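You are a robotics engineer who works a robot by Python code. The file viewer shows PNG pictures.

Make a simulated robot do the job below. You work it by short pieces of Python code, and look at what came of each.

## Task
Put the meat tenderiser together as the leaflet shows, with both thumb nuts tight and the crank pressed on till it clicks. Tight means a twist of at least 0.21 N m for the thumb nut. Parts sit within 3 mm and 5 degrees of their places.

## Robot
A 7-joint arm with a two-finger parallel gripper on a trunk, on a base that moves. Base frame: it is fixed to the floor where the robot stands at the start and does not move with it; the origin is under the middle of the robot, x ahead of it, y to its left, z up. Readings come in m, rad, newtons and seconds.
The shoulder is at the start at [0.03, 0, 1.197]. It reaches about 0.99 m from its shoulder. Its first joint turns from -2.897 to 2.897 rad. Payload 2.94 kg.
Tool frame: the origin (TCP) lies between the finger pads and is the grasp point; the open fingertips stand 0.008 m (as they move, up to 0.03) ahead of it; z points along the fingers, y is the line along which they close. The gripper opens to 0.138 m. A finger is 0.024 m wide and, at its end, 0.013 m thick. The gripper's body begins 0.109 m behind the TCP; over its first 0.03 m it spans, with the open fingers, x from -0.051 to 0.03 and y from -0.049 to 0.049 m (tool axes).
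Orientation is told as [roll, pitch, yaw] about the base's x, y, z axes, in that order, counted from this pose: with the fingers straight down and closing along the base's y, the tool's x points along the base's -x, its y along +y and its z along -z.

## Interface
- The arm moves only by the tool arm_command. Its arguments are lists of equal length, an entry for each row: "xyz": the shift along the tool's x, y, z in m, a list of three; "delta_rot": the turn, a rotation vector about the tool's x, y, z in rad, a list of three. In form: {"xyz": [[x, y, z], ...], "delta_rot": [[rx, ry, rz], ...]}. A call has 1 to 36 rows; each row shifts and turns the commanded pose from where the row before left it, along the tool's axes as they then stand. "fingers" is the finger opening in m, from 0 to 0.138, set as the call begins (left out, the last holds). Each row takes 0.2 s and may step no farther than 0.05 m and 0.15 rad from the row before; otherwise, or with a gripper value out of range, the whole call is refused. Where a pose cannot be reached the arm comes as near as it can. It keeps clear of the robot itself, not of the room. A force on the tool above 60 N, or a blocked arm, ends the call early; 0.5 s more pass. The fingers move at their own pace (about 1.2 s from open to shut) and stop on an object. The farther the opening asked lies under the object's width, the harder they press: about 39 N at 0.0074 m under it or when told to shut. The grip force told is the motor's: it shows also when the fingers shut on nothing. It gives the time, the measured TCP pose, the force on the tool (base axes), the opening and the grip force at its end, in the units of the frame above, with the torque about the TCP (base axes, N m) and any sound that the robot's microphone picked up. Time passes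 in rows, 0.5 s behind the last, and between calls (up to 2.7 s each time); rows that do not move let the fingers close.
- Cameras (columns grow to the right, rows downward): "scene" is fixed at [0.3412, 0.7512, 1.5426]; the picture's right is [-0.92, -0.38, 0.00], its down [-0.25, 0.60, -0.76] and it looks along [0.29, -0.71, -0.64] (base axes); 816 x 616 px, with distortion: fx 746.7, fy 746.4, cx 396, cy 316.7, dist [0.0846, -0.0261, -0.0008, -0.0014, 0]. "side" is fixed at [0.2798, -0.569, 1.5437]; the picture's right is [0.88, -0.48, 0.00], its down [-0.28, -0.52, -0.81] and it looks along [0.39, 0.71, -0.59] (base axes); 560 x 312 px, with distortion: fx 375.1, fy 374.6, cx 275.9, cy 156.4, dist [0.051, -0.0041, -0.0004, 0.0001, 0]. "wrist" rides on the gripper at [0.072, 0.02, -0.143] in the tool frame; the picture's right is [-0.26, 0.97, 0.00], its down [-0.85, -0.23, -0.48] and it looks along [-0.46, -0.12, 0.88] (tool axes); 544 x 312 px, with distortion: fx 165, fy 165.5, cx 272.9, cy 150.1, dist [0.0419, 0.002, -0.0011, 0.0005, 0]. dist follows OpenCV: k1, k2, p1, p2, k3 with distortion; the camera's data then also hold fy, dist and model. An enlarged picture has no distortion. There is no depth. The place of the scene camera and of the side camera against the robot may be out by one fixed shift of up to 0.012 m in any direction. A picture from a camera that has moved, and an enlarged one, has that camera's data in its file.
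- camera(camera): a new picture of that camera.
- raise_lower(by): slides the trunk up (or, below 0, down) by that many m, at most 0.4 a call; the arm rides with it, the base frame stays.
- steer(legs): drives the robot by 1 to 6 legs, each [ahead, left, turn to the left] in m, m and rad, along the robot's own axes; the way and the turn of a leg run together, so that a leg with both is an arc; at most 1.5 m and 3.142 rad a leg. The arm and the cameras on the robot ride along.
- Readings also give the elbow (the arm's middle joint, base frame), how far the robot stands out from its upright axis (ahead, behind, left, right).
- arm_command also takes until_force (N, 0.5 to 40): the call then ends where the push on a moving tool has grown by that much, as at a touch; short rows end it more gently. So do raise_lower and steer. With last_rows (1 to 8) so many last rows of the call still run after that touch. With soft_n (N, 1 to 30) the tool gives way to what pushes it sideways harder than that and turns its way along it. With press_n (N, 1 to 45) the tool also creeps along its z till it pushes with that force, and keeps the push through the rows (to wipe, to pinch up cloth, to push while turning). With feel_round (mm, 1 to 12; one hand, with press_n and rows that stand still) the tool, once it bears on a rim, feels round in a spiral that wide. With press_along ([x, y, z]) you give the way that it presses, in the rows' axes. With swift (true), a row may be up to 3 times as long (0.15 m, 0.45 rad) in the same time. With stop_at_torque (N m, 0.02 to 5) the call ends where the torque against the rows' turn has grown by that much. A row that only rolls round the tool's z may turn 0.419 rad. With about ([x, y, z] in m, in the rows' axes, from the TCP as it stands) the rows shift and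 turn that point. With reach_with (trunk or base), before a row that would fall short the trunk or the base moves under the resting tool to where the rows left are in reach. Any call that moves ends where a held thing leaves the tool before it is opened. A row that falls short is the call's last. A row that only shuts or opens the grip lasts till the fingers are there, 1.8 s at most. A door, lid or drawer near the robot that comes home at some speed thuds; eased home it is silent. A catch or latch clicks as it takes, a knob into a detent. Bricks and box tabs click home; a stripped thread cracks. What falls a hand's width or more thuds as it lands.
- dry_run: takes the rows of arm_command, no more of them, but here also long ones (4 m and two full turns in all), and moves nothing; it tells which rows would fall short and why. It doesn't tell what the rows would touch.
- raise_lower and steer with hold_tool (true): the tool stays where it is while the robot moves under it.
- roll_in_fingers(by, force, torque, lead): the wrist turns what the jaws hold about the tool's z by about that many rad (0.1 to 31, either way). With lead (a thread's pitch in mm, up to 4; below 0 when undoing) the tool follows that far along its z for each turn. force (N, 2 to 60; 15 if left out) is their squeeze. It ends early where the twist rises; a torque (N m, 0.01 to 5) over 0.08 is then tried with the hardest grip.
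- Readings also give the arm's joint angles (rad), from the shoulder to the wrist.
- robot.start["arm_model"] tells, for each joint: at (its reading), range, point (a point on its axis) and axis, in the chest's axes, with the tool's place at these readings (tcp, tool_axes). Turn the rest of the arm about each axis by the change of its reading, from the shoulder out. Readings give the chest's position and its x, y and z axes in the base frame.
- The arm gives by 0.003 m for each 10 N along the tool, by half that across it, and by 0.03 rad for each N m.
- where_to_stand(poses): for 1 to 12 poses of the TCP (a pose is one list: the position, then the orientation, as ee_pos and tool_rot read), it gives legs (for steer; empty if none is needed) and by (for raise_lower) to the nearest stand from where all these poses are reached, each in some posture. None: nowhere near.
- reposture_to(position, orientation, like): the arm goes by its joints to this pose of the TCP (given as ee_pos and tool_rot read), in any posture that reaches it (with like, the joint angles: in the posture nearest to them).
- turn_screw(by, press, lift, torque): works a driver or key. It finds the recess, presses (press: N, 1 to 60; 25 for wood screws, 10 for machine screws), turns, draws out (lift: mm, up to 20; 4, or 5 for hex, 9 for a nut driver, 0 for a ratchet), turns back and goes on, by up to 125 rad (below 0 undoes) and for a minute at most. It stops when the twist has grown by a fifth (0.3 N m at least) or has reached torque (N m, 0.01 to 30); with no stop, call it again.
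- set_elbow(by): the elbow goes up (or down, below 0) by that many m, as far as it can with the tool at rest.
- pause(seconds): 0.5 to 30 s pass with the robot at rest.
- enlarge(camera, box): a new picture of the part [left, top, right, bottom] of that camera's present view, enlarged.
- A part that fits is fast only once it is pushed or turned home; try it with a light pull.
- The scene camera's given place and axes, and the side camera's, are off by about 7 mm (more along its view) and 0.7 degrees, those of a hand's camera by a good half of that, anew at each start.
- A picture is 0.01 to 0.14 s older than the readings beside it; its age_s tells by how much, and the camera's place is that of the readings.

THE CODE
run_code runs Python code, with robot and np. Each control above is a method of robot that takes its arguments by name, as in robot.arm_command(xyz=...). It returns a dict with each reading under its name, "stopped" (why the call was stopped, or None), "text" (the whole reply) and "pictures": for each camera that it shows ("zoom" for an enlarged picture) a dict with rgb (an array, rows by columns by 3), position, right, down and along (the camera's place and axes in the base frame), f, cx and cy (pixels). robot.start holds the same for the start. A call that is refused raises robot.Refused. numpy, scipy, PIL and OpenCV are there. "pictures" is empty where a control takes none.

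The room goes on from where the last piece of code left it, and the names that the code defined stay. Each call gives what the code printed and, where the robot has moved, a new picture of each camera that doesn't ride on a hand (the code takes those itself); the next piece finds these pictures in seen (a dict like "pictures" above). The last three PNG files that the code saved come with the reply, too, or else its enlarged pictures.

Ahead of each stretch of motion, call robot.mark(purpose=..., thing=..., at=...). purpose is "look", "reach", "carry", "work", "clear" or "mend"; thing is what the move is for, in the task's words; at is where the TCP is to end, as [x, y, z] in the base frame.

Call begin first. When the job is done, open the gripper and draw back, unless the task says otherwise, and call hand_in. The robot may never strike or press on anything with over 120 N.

Request:
begin()

```text
The code runs in /workdir/runs/start0.
t: 0.0
ee_pos: [0.2781, -0.2185, 1.1712]
tool_rot: [-0.001, 0.0, 0.001]
wrist_force: [-0.4, -0.1, 0.7]
wrist_torque: [-0.03, 0.01, -0.01]
grip_width: 0.138
finger_force: 0.0
joint angles: [-0.346, -0.185, -0.963, 2.101, -0.166, 1.152, -0.541]
elbow: [-0.0058, -0.0424, 1.5569]
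trunk travel left (down, up): [-0.417, 0.036]
robot x, y, heading: [0.004, -0.003, -0.0]
stands out: [0.329, 0.283, 0.283, 0.312]
chest position: [-0.0003, 0.0005, 1.1976]
chest axes: [[1.0, 0.0, 0.0], [0.0, 1.0, 0.0], [0.0, 0.0, 1.0]]
at 0 s; pictures: scene, side
```

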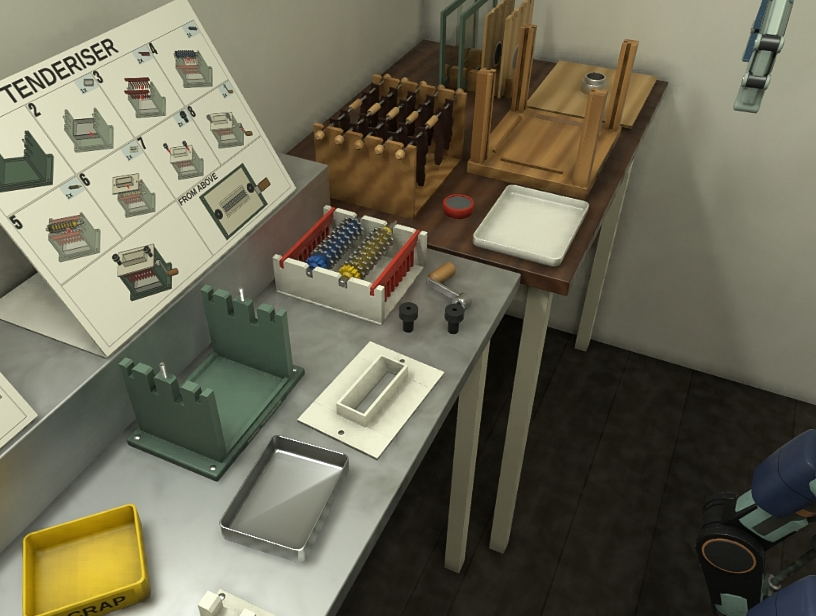

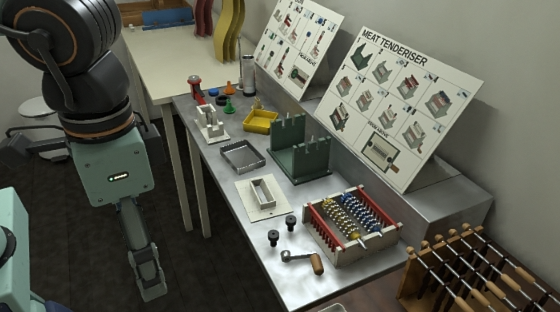

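```python
print(robot.start.keys())
print(robot.start['arm_model'])
for k,v in robot.start['pictures'].items():
    print(k,{a:b for a,b in v.items() if a!='rgb'})
r=robot.enlarge(camera='scene',box=[0,0,300,226])
r=robot.enlarge(camera='scene',box=[0,140,300,366])
r=robot.enlarge(camera='side',box=[310,20,490,200])
```

```text
dict_keys(['stopped', 'text', 't', 'ee_pos', 'tool_rot', 'wrist_force', 'wrist_torque', 'grip_width', 'finger_force', 'joint angles', 'elbow', 'trunk travel left (down, up)', 'robot x, y, heading', 'stands out', 'chest position', 'chest axes', 'pictures', 'arm_model'])
{'at': [-0.34505, -0.18431, -0.96272, 2.10207, -0.16546, 1.15122, -0.54158], 'range': [[-2.86234, 2.86234], [-1.46608, 2.05949], [-2.56563, 2.56563], [0.03491, 2.56563], [-2.86234, 2.86234], [-2.00713, 2.00713], [-3.00197, 3.00197]], 'point': [[0.03, 0.0, -0.14], [0.03, 0.0, 0.0], [0.0114, -0.0067, 0.1062], [-0.0045, -0.0422, 0.3575], [0.092, -0.1069, 0.3426], [0.2782, -0.2189, 0.2456], [0.2782, -0.2189, 0.1756]], 'axis': [[0.0, 0.0, -1.0], [-0.3383, 0.941, 0.0], [-0.1725, -0.062, 0.9831], [0.566, 0.8106, 0.1504], [0.7824, -0.4707, -0.4077], [0.5155, 0.8569, 0.0001], [-0.0002, 0.0002, -1.0]], 'slides': [False, False, False, False, False, False, False], 'tcp': [0.2782, -0.2188, -0.0264], 'tool_axes': [[-1.0, 0.0, 0.0002], [0.0, 1.0, 0.0002], [-0.0002, 0.0002, -1.0]]}
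scene {'position': array([0.3412, 0.7512, 1.5426]), 'right': array([-0.9242, -0.3819,  0.    ]), 'down': array([-0.2463,  0.596 , -0.7643]), 'along': array([ 0.2919, -0.7063, -0.6449]), 'f': 746.7, 'cx': 396.0, 'cy': 316.7, 'fy': 746.4, 'dist': array([ 0.0846, -0.0261, -0.0008, -0.0014,  0.    ]), 'model': 'radial', 'age_s': 0.081}
wrist {'position': array([ 0.2051, -0.2005,  1.3137]), 'right': array([2.614e-01, 9.653e-01, 4.000e-04]), 'down': array([ 0.849 , -0.2301,  0.4757]), 'along': array([ 0.4592, -0.124 , -0.8796]), 'f': 165.0, 'cx': 272.9, 'cy': 150.1, 'fy': 165.5, 'dist': array([ 0.0419,  0.002 , -0.0011,  0.0005,  0.    ]), 'model': 'radial', 'age_s': 0.101}
side {'position': array([ 0.2798, -0.569 ,  1.5437]), 'right': array([ 0.8796, -0.4758,  0.    ]), 'down': array([-0.2791, -0.5159, -0.8099]), 'along': array([ 0.3853,  0.7124, -0.5866]), 'f': 375.1, 'cx': 275.9, 'cy': 156.4, 'fy': 374.6, 'dist': array([ 0.051 , -0.0041, -0.0004,  0.0001,  0.    ]), 'model': 'radial', 'age_s': 0.107}
at 0 s; pictures: 002_zoom.png, 003_zoom.png, 004_zoom.png
```

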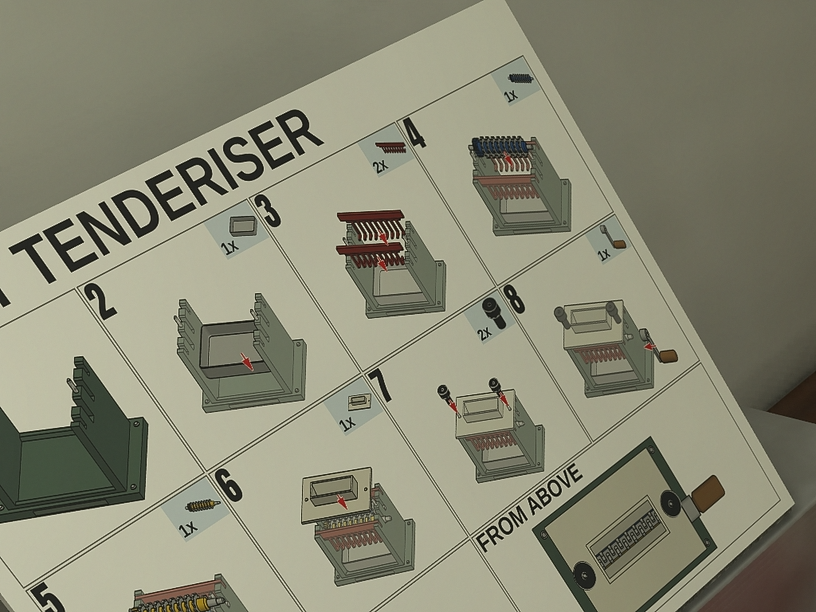

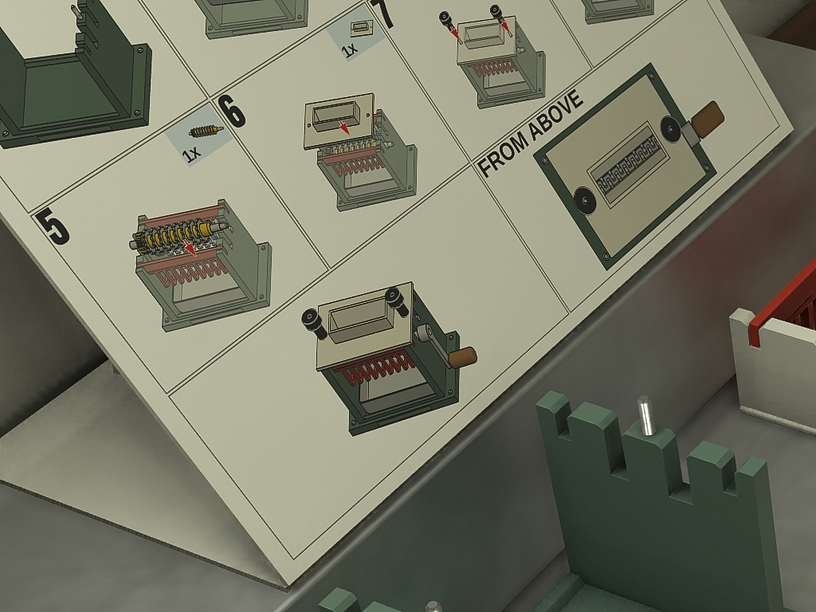

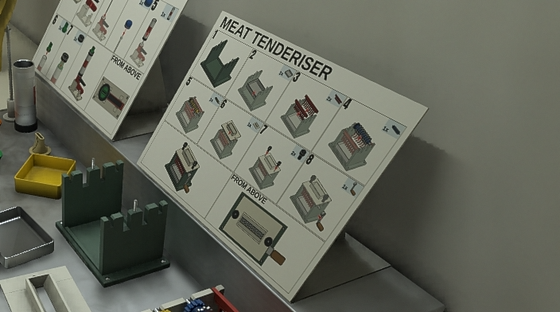

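```python
r=robot.enlarge(camera='scene',box=[50,60,180,160])
r=robot.enlarge(camera='scene',box=[110,15,240,115])
r=robot.enlarge(camera='scene',box=[20,170,150,270])
```

```text
at 0 s; pictures: 005_zoom.png, 006_zoom.png, 007_zoom.png
```

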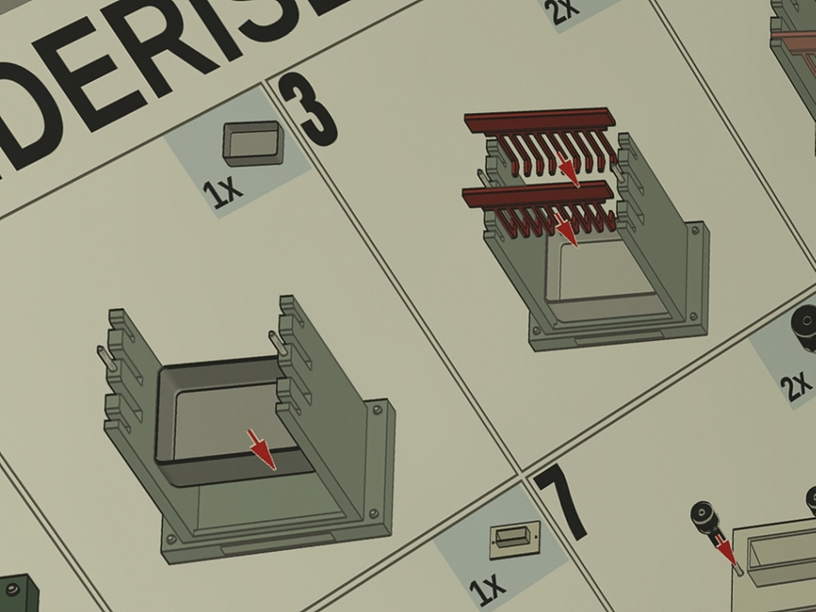

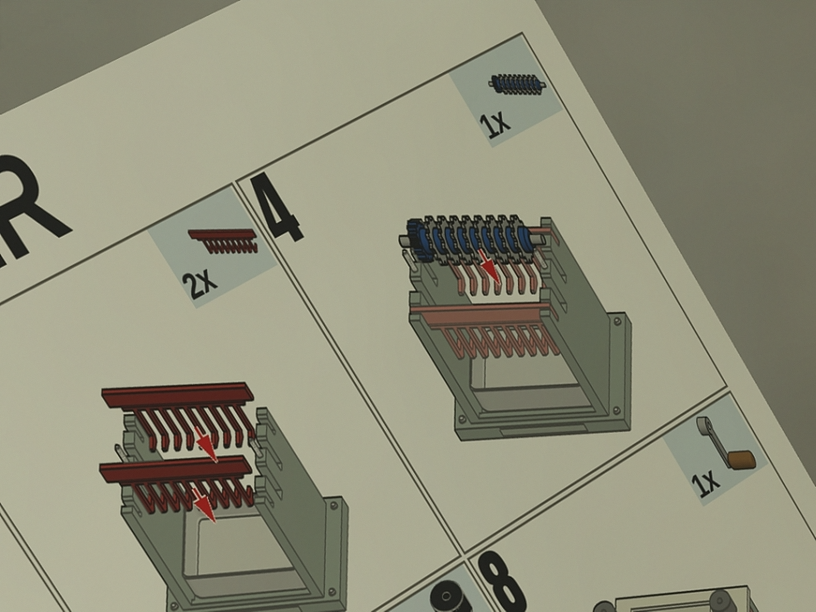

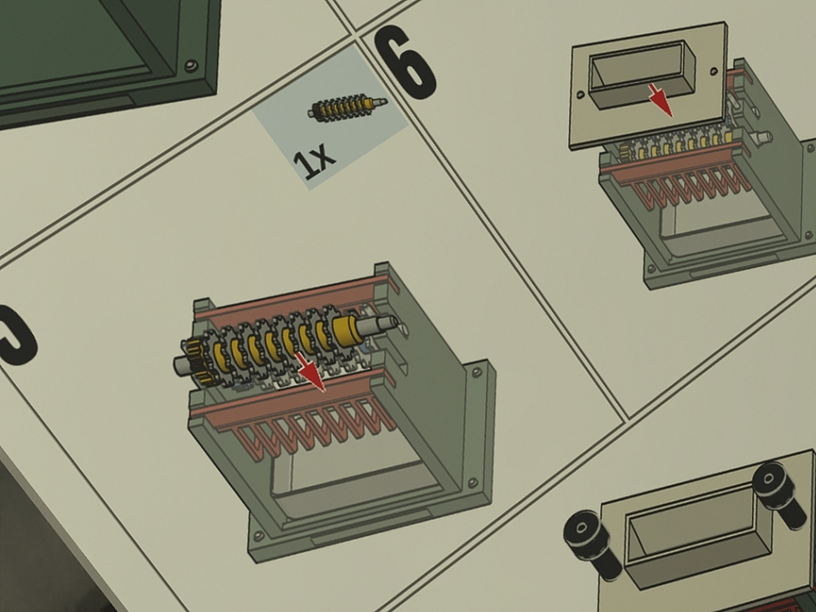

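```python
r=robot.enlarge(camera='scene',box=[265,195,445,331])
r=robot.enlarge(camera='scene',box=[380,250,500,341])
r=robot.enlarge(camera='scene',box=[80,275,350,485])
```

```text
at 0 s; pictures: 008_zoom.png, 009_zoom.png, 010_zoom.png
```

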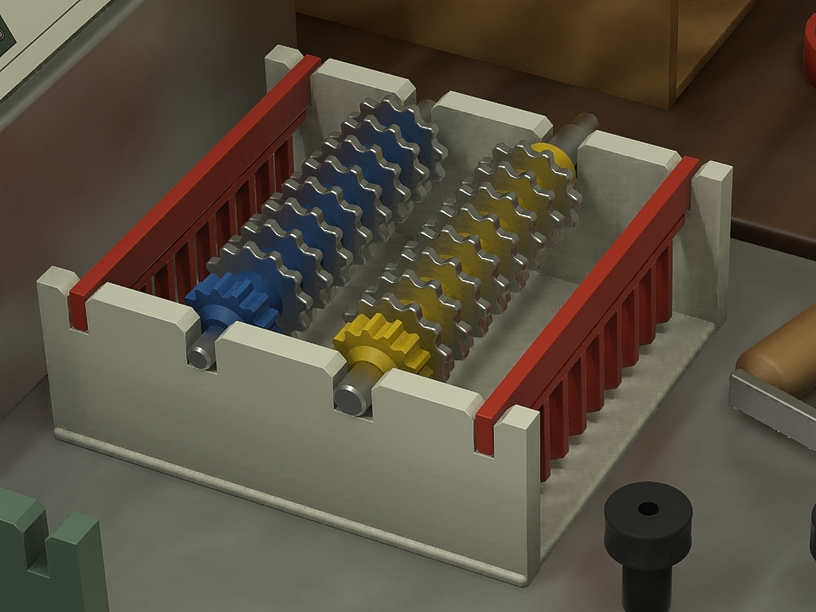

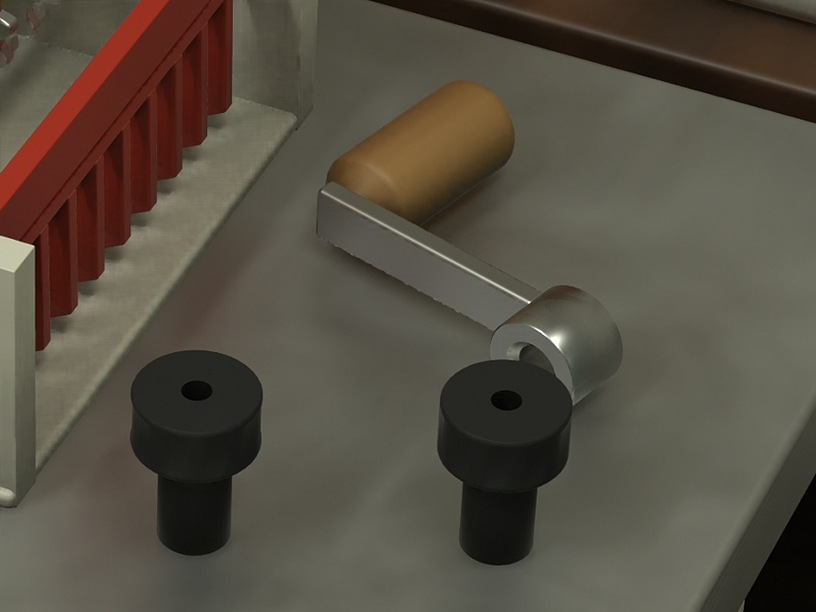

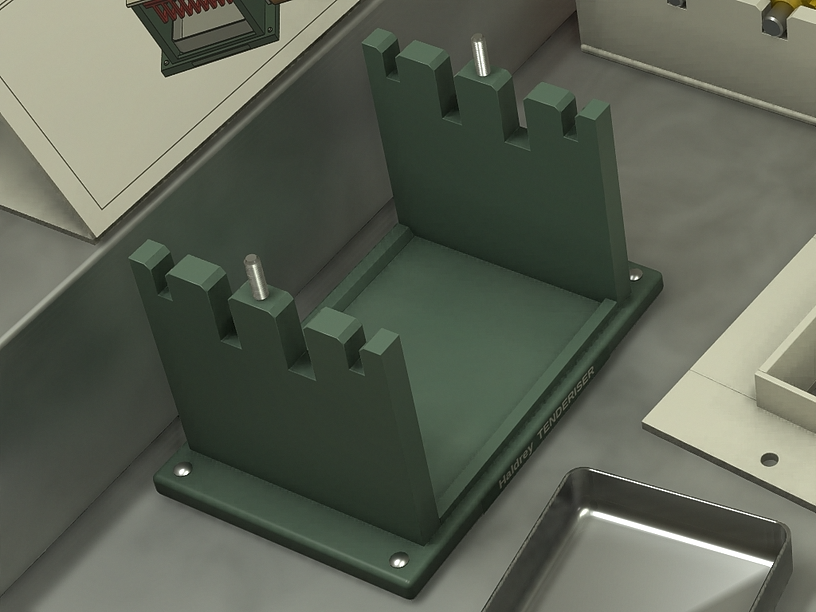

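```python
Z={}
def zoom(cam,box,name=None):
    r=robot.enlarge(camera=cam,box=box)
    p=r['pictures']['zoom']
    if name: Z[name]=p
    return p
p=zoom('side',[290,175,420,275],'s_rack')
print({a:b for a,b in p.items() if a!='rgb'},p['rgb'].shape)
p=zoom('side',[250,205,350,285],'s_crank')
p=zoom('side',[210,100,350,230],'s_house')
```

```text
{'position': array([ 0.2798, -0.569 ,  1.5437]), 'right': array([ 0.8796, -0.4758,  0.    ]), 'down': array([-0.2791, -0.5159, -0.8099]), 'along': array([ 0.3853,  0.7124, -0.5866]), 'f': 1172.4, 'cx': 34.4, 'cy': -57.9, 'age_s': 0.107} (312, 560, 3)
at 0 s; pictures: 011_zoom.png, 012_zoom.png, 013_zoom.png
```

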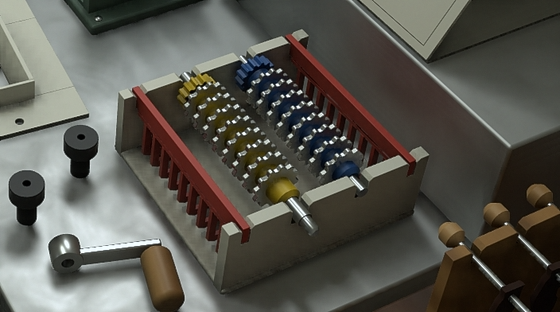

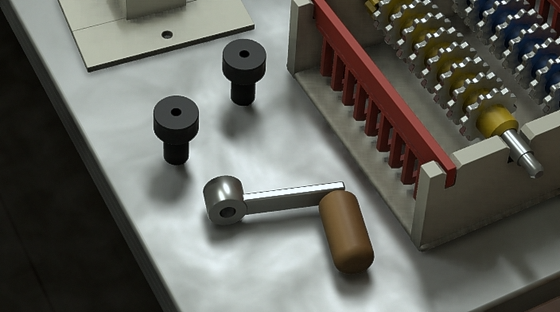

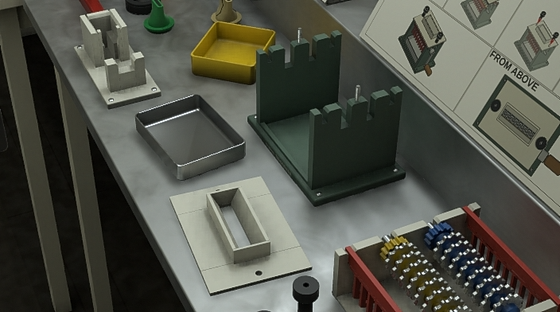

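```python
import cv2
from PIL import Image, ImageDraw
from scipy.spatial.transform import Rotation as Rot
def Rc(p): return np.array([p['right'],p['down'],p['along']])
def mosaic(cam,box,S=6):
    P=robot.start['pictures'][cam]
    H,W=P['rgb'].shape[:2]
    F=P['f']*S
    x0,y0,x1,y1=box
    cx=(P['cx']-x0)*S; cy=(P['cy']-y0)*S
    out=np.zeros((int((y1-y0)*S),int((x1-x0)*S),3),np.uint8)
    tw,th=W//S,H//S
    xs=np.linspace(x0,max(x0,x1-tw),max(1,int(np.ceil((x1-x0-tw)/(tw*0.9)))+1))
    ys=np.linspace(y0,max(y0,y1-th),max(1,int(np.ceil((y1-y0-th)/(th*0.85)))+1))
    for yy in ys:
        for xx in xs:
            xx=int(min(xx,W-tw));yy=int(min(yy,H-th))
            p=robot.enlarge(camera=cam,box=[xx,yy,xx+tw,yy+th])['pictures']['zoom']
            s=F/p['f']
            M=np.array([[s,0,cx-s*p['cx']],[0,s,cy-s*p['cy']]])
            w=cv2.warpAffine(p['rgb'],M,out.shape[1::-1],flags=cv2.INTER_CUBIC,borderMode=cv2.BORDER_REPLICATE)
            m=cv2.warpAffine(np.ones(p['rgb'].shape[:2],np.uint8)*255,M,out.shape[1::-1],flags=cv2.INTER_LINEAR)>254
            out[m]=w[m]
    q={k:p[k] for k in ['position','right','down','along']}
    q.update(rgb=out,f=F,cx=cx,cy=cy)
    return q
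def show(p,box=None,name='a.png',scale=1,pts=None,grid=None,gain=1.0,gamma=1.0,lines=None):
    im=p['rgb']
    if box is None: box=[0,0,im.shape[1],im.shape[0]]
    box=[int(b) for b in box]
    x0,y0,x1,y1=box
    x0=max(x0,0);y0=max(y0,0)
    c=im[y0:y1,x0:x1].astype(np.float32)/255
    c=(np.clip(c*gain,0,1)**gamma*255).astype(np.uint8)
    c=cv2.resize(c,None,fx=scale,fy=scale,interpolation=cv2.INTER_CUBIC if scale>=1 else cv2.INTER_AREA)
    I=Image.fromarray(c);d=ImageDraw.Draw(I)
    T=lambda u,v:((u-x0+0.5)*scale-0.5,(v-y0+0.5)*scale-0.5)
    if grid:
        for gx in range((x0//grid+1)*grid,x1,grid):
            X,_=T(gx,0); d.line([X,0,X,8],fill=(255,255,0)); d.text((X+2,8),str(gx),fill=(255,255,0))
            for gy in range((y0//grid+1)*grid,y1,grid):
                _,Y=T(0,gy); d.line([X-2,Y,X+2,Y],fill=(0,255,255)); d.line([X,Y-2,X,Y+2],fill=(0,255,255))
        for gy in range((y0//grid+1)*grid,y1,grid):
            _,Y=T(0,gy); d.line([0,Y,8,Y],fill=(255,255,0)); d.text((10,Y-4),str(gy),fill=(255,255,0))
    if lines is not None:
        for L in lines:
            d.line([T(*a) for a in L],fill=(255,0,255),width=1)
    if pts is not None:
        for (u,v) in pts:
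            X,Y=T(u,v); d.ellipse([X-2,Y-2,X+2,Y+2],outline=(255,0,255))
    I.save(name)
import time
t=time.time()
MS=mosaic('scene',[0,0,600,616])
MD=mosaic('side',[150,20,500,312])
print(time.time()-t, MS['rgb'].shape, MD['rgb'].shape)
show(MS,name='a.png',scale=0.3,grid=500)
show(MD,name='b.png',scale=0.5,grid=200)
```

```text
88.38603806495667 (3696, 3600, 3) (1752, 2100, 3)
at 0 s; pictures: a.png, b.png
```

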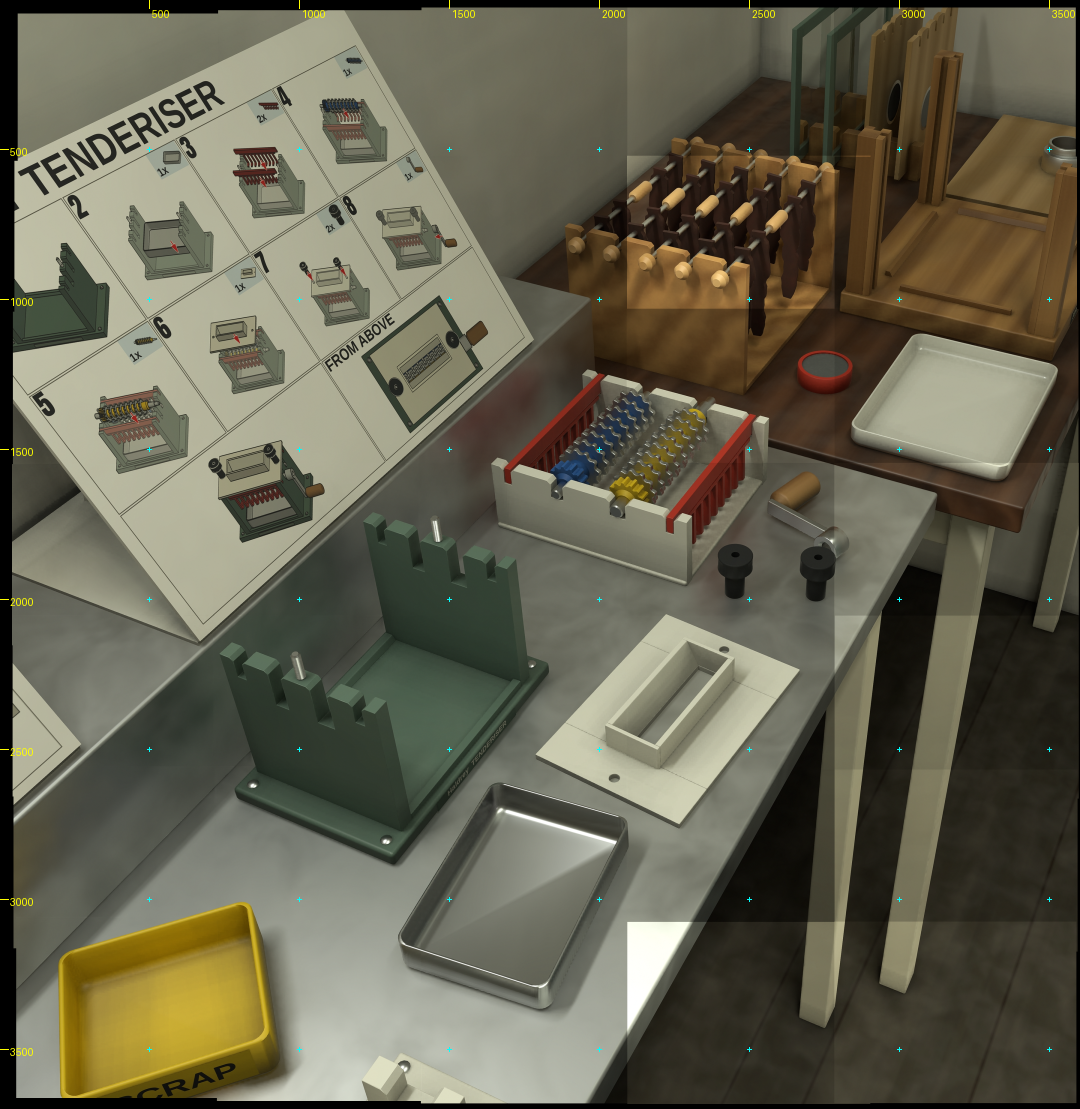

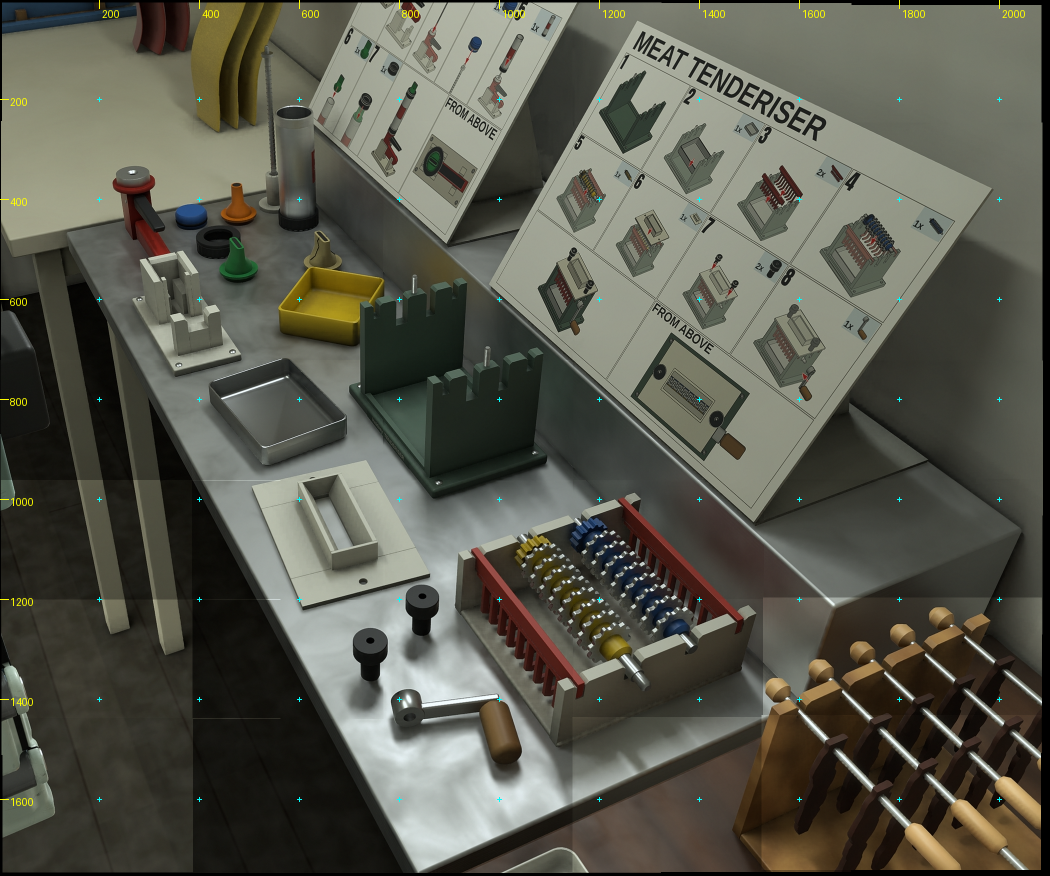

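```python
def ray(p,u,v):
    d=np.array([(u-p['cx'])/p['f'],(v-p['cy'])/p.get('fy',p['f']),1.0])
    if 'dist' in p:
        K=np.array([[p['f'],0,p['cx']],[0,p['fy'],p['cy']],[0,0,1]])
        x=cv2.undistortPoints(np.array([[[u,v]]],float),K,np.array(p['dist']))[0,0]
        d=np.array([x[0],x[1],1])
    d=Rc(p).T@d
    return np.array(p['position'],float),d/np.linalg.norm(d)
def proj(p,X):
    X=np.atleast_2d(np.array(X,float))
    c=(X-p['position'])@np.linalg.inv(Rc(p))
    x=c[:,0]/c[:,2];y=c[:,1]/c[:,2]
    if 'dist' in p:
        k1,k2,p1,p2,k3=p['dist'];r2=x*x+y*y
        g=1+k1*r2+k2*r2**2
        x,y=x*g+2*p1*x*y+p2*(r2+2*x*x),y*g+p1*(r2+2*y*y)+2*p2*x*y
    return np.stack([p['cx']+p['f']*x,p['cy']+p.get('fy',p['f'])*y],1)
def tri(*obs):
    A=np.zeros((3,3));b=np.zeros(3);rs=[]
    for p,(u,v) in obs:
        o,d=ray(p,u,v);M=np.eye(3)-np.outer(d,d);A+=M;b+=M@o;rs.append((o,M))
    X=np.linalg.solve(A,b)
    return X,[np.linalg.norm(M@(X-o)) for o,M in rs]
def onz(p,uv,z):
    o,d=ray(p,*uv);return o+d*(z-o[2])/d[2]
np.set_printoptions(precision=4,suppress=True,linewidth=150)
BL,_=tri((MS,(200/.3,641/.3)),(MD,(491*2,288*2)));print(BL,_)
BR,_=tri((MS,(534/.3,342/.3)),(MD,(755*2,521*2)));print(BR,_)
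TR,_=tri((MS,(356/.3,46/.3)),(MD,(962*2,211*2)));print(TR,_)
ex=(BR-BL);Lx=np.linalg.norm(ex);ex/=Lx
ey=(TR-BR);ey-=ex*(ey@ex);Ly=np.linalg.norm(ey);ey/=Ly
def ortho(p,O,ex,ey,Lx,Ly,res):
    u,v=np.meshgrid(np.arange(0,Lx,res),np.arange(0,Ly,res))
    X=O+u[...,None]*ex+v[...,None]*ey
    q=proj(p,X.reshape(-1,3)).reshape(u.shape+(2,)).astype(np.float32)
    return cv2.remap(p['rgb'],q[...,0],q[...,1],cv2.INTER_CUBIC)
im=ortho(MS,BL+ey*Ly,ex,-ey,Lx,Ly,0.00014)
print(im.shape)
im=np.clip(im*1.4,0,255).astype(np.uint8)
h,w=im.shape[:2]
Image.fromarray(im[:h//3+30,w//2-30:]).save('a.png')
Image.fromarray(im[h//3-30:,:w//2+30]).save('b.png')
Image.fromarray(im[h//3-30:,w//2-30:]).save('c.png')
LEAF=im
```

```text
[0.8855 0.2934 0.9476] [np.float64(0.0029553396501943636), np.float64(0.0029553396501944863)]
[ 0.8655 -0.12    0.9479] [np.float64(0.0020877864601883014), np.float64(0.0020877864601882407)]
[ 1.     -0.1191  1.1833] [np.float64(0.001418096871204446), np.float64(0.001418096871204533)]
(1937, 2957, 3)
at 0 s; pictures: a.png, b.png, c.png
```

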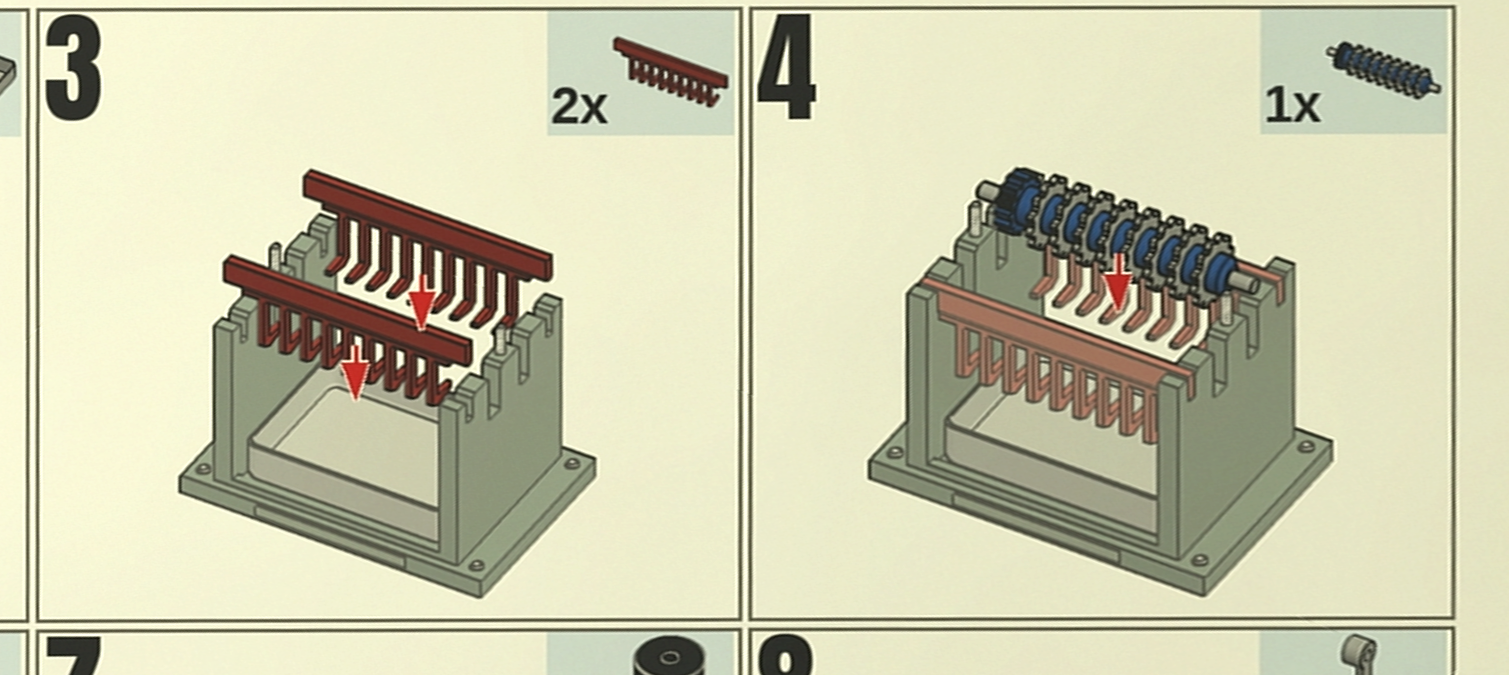

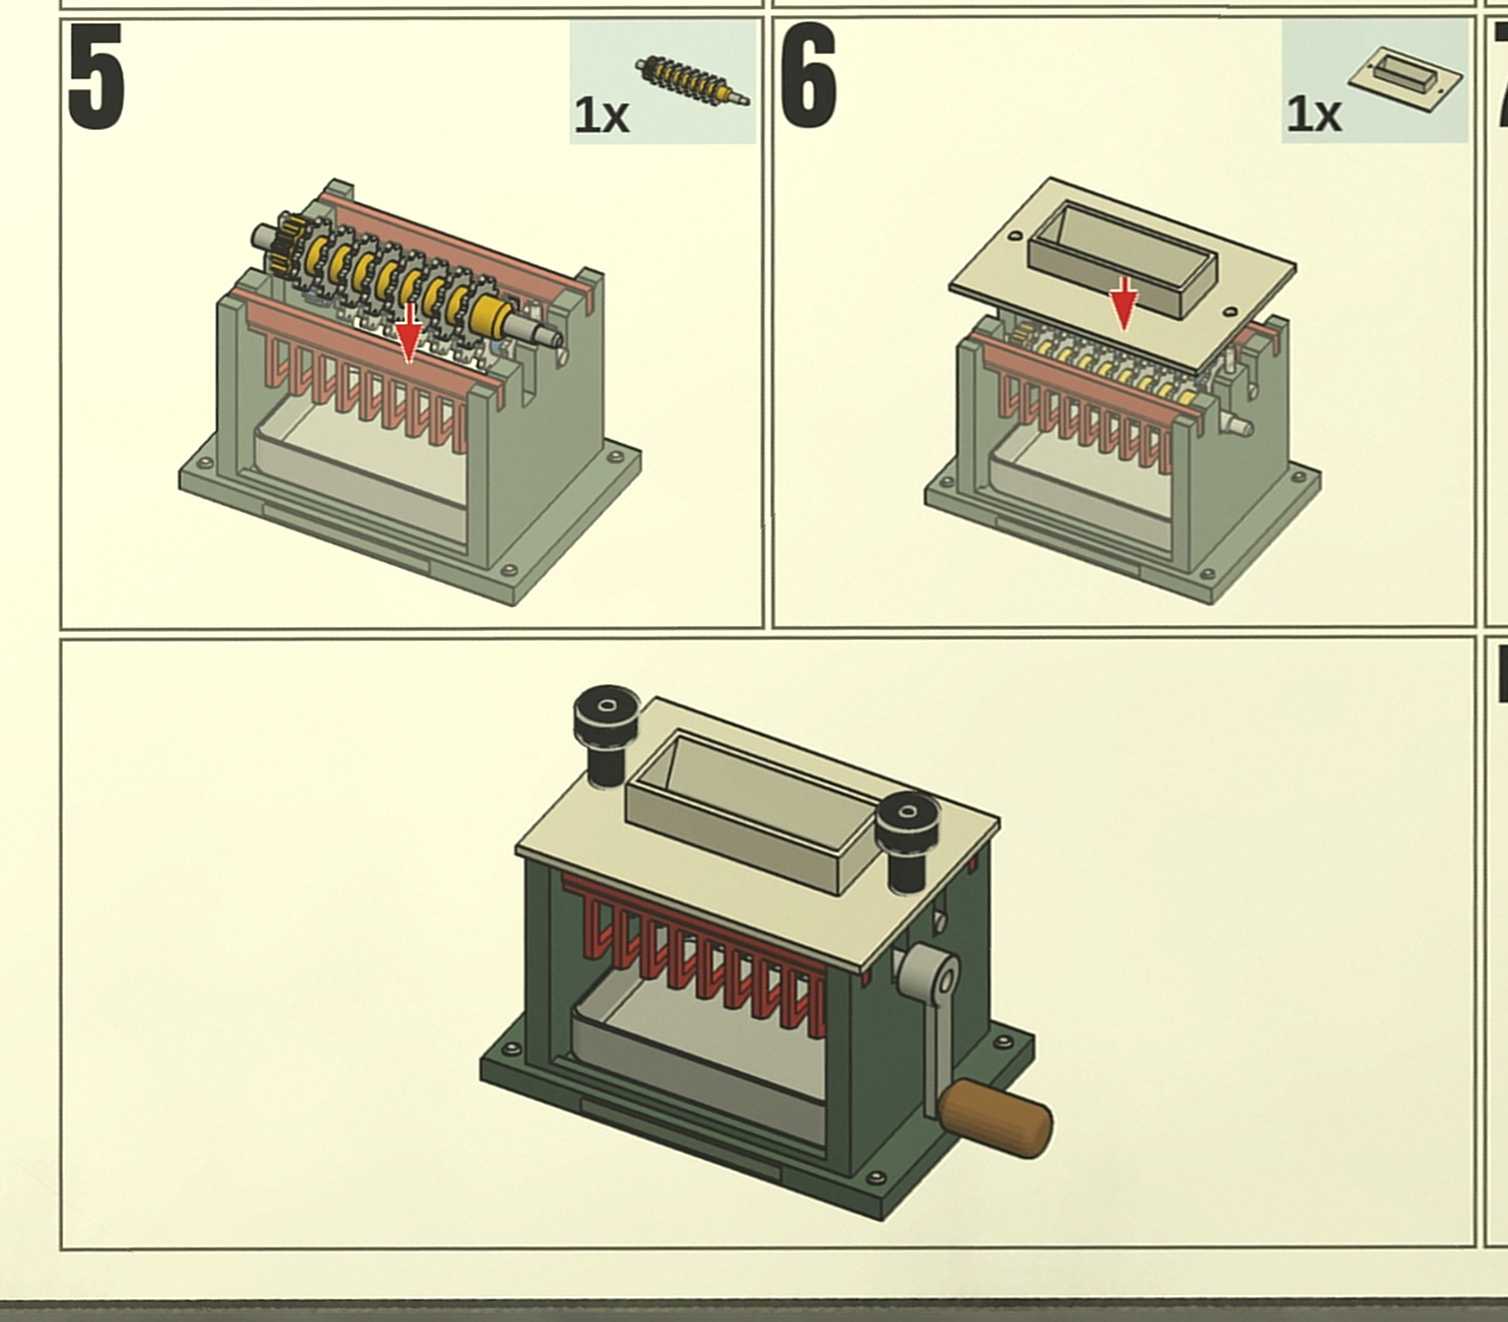

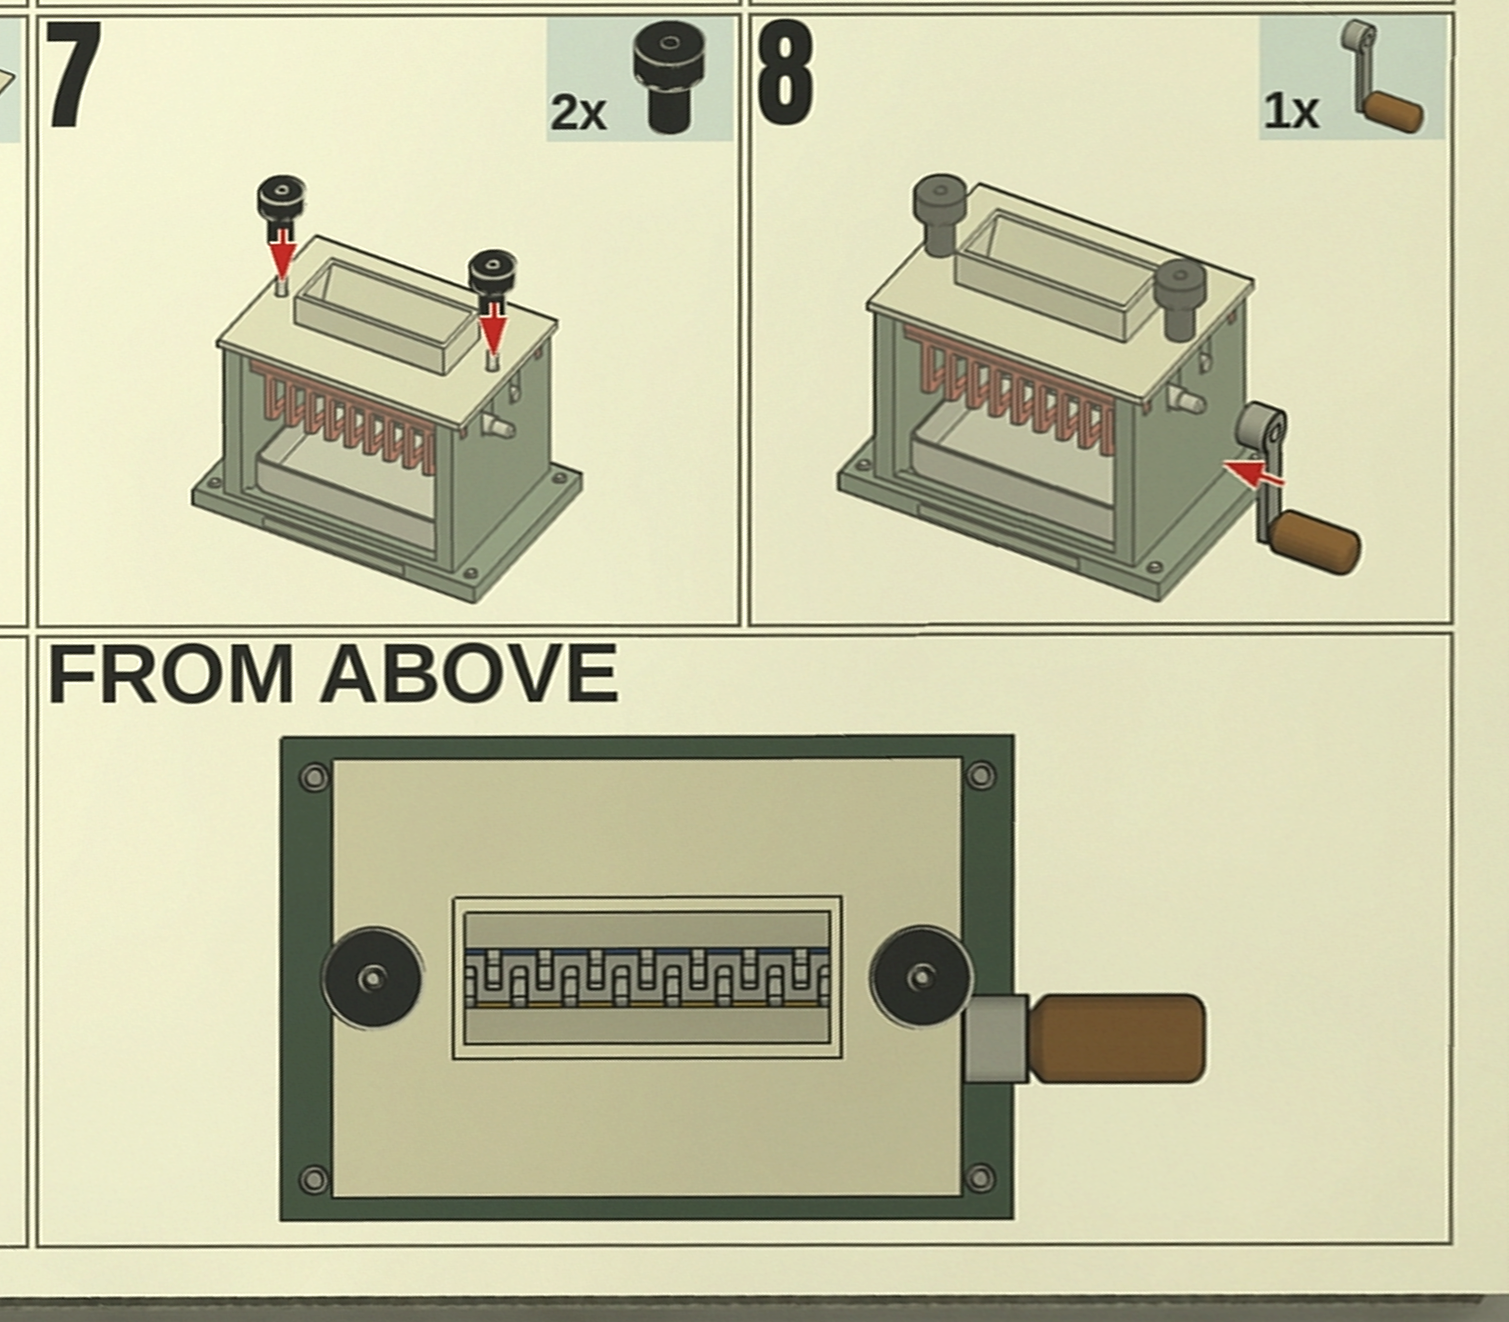

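```python
r=robot.camera(camera='wrist')
print(r['text'])
p=r['pictures']['wrist']
show(p,name='a.png',scale=2,grid=50)
show(MS,[700,1650,1900,2950],'b.png',scale=1,grid=100,gain=1.5)
show(MD,[660,520,1140,1020],'c.png',scale=2.4,grid=50,gain=1.5)
```

```text
taken
at 0 s; pictures: a.png, b.png, c.png
```

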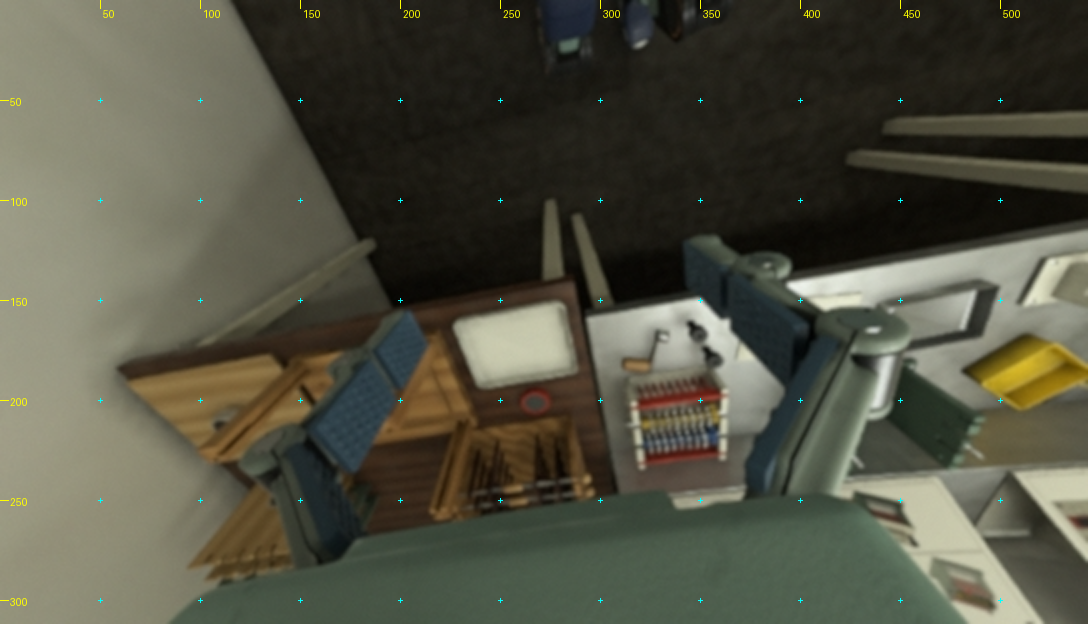

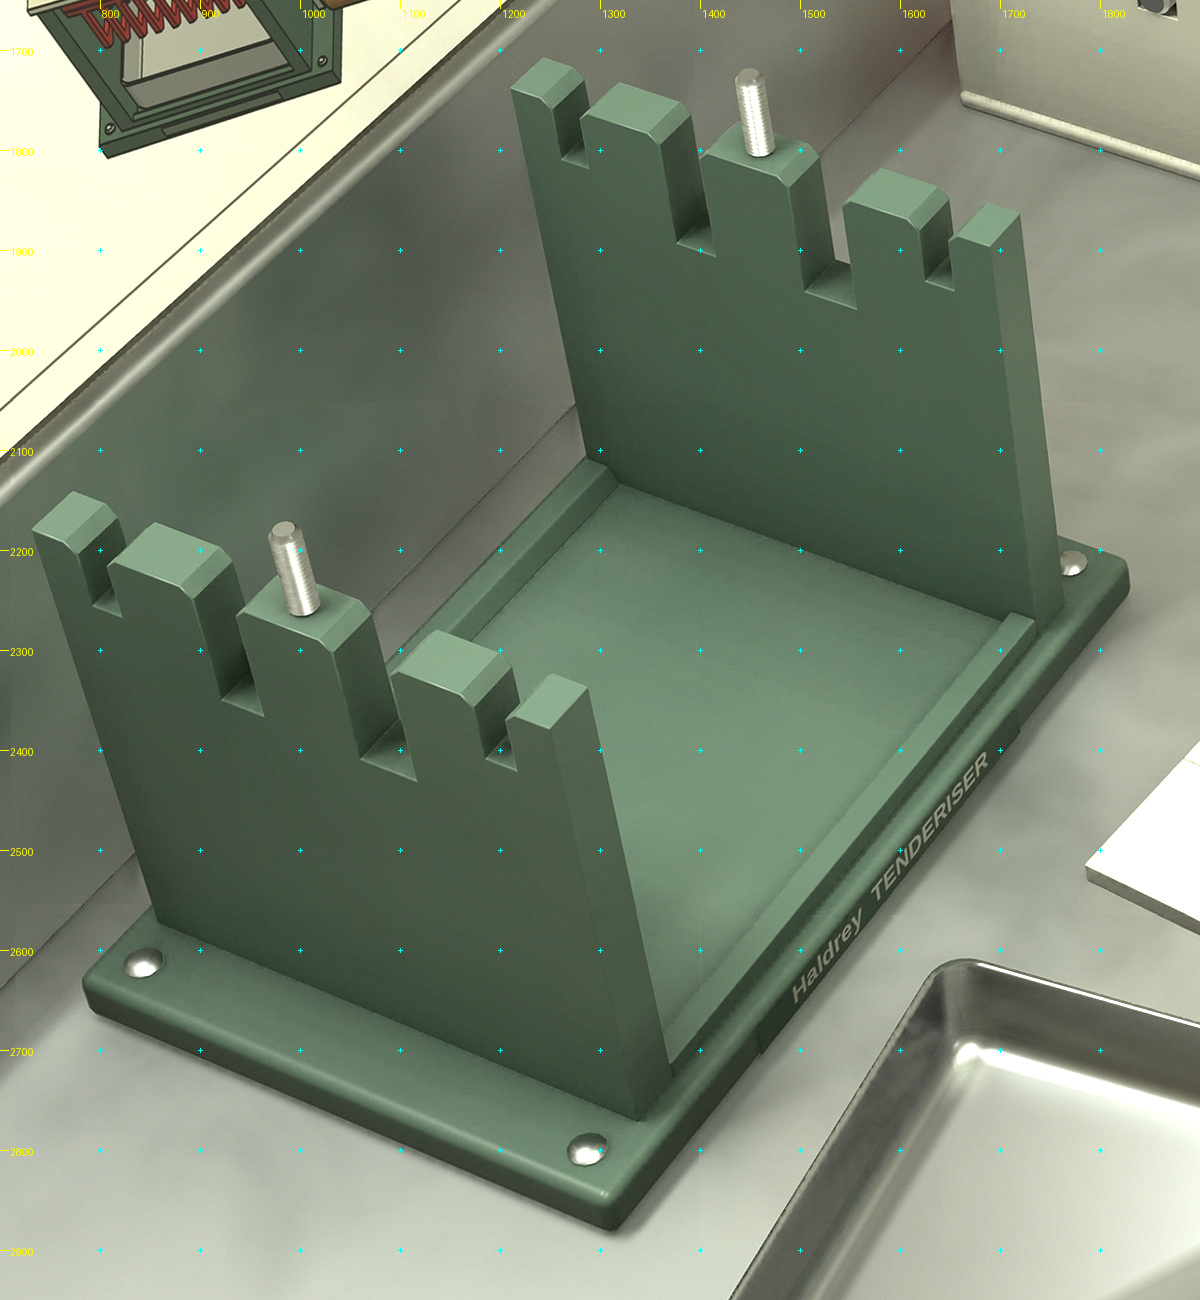

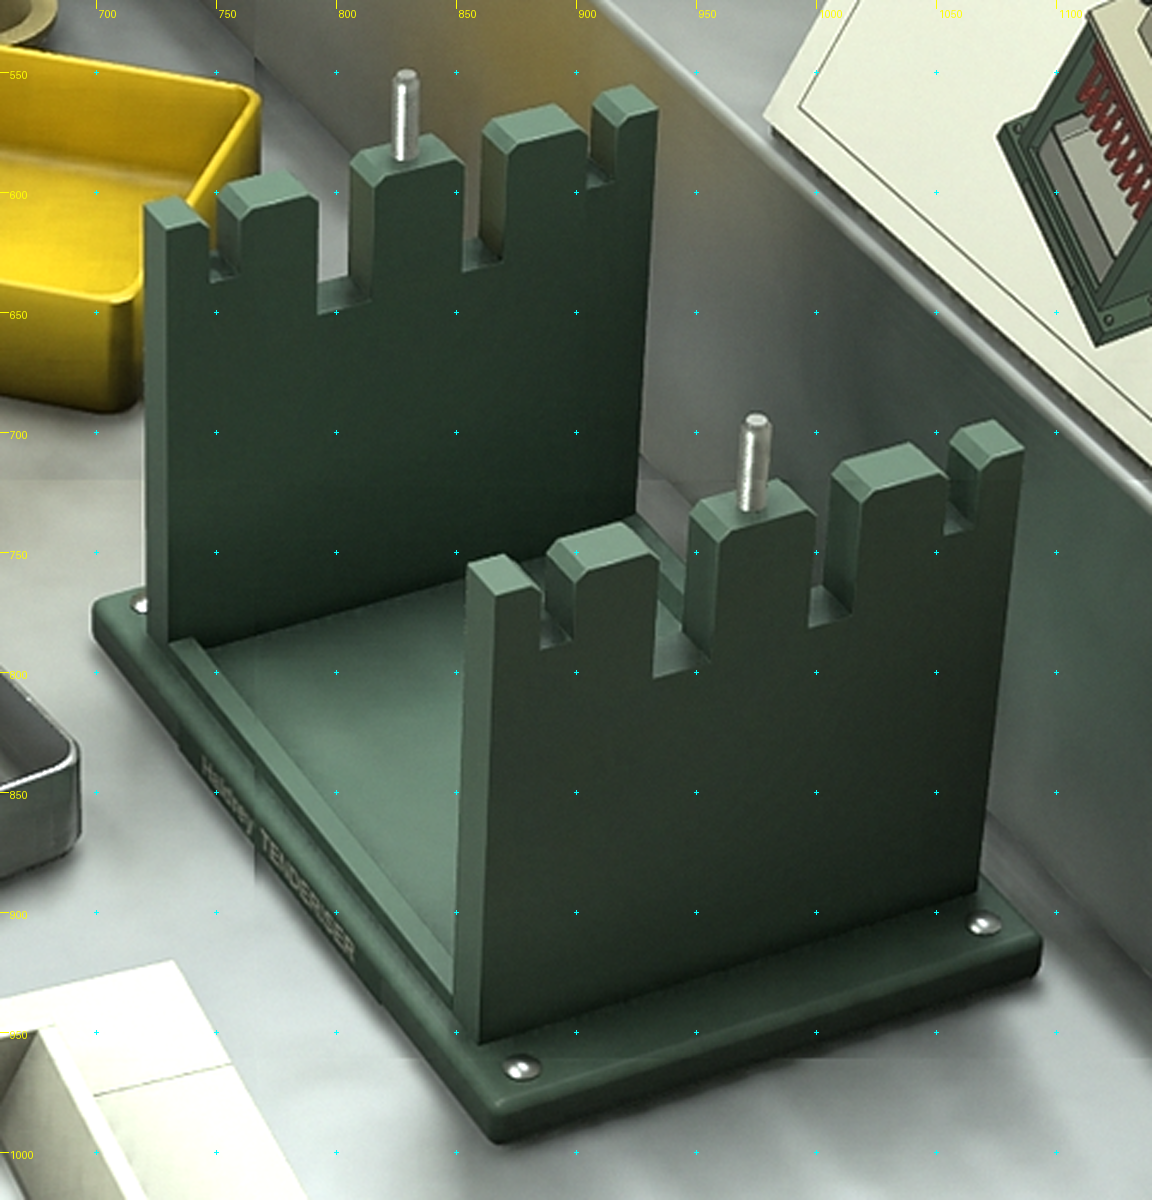

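```python
show(MS,[1600,1200,2600,2000],'a.png',scale=1.4,grid=100,gain=1.2)
show(MD,[890,960,1530,1510],'b.png',scale=2.2,grid=50,gain=1.4)
```

```text
at 0 s; pictures: a.png, b.png
```

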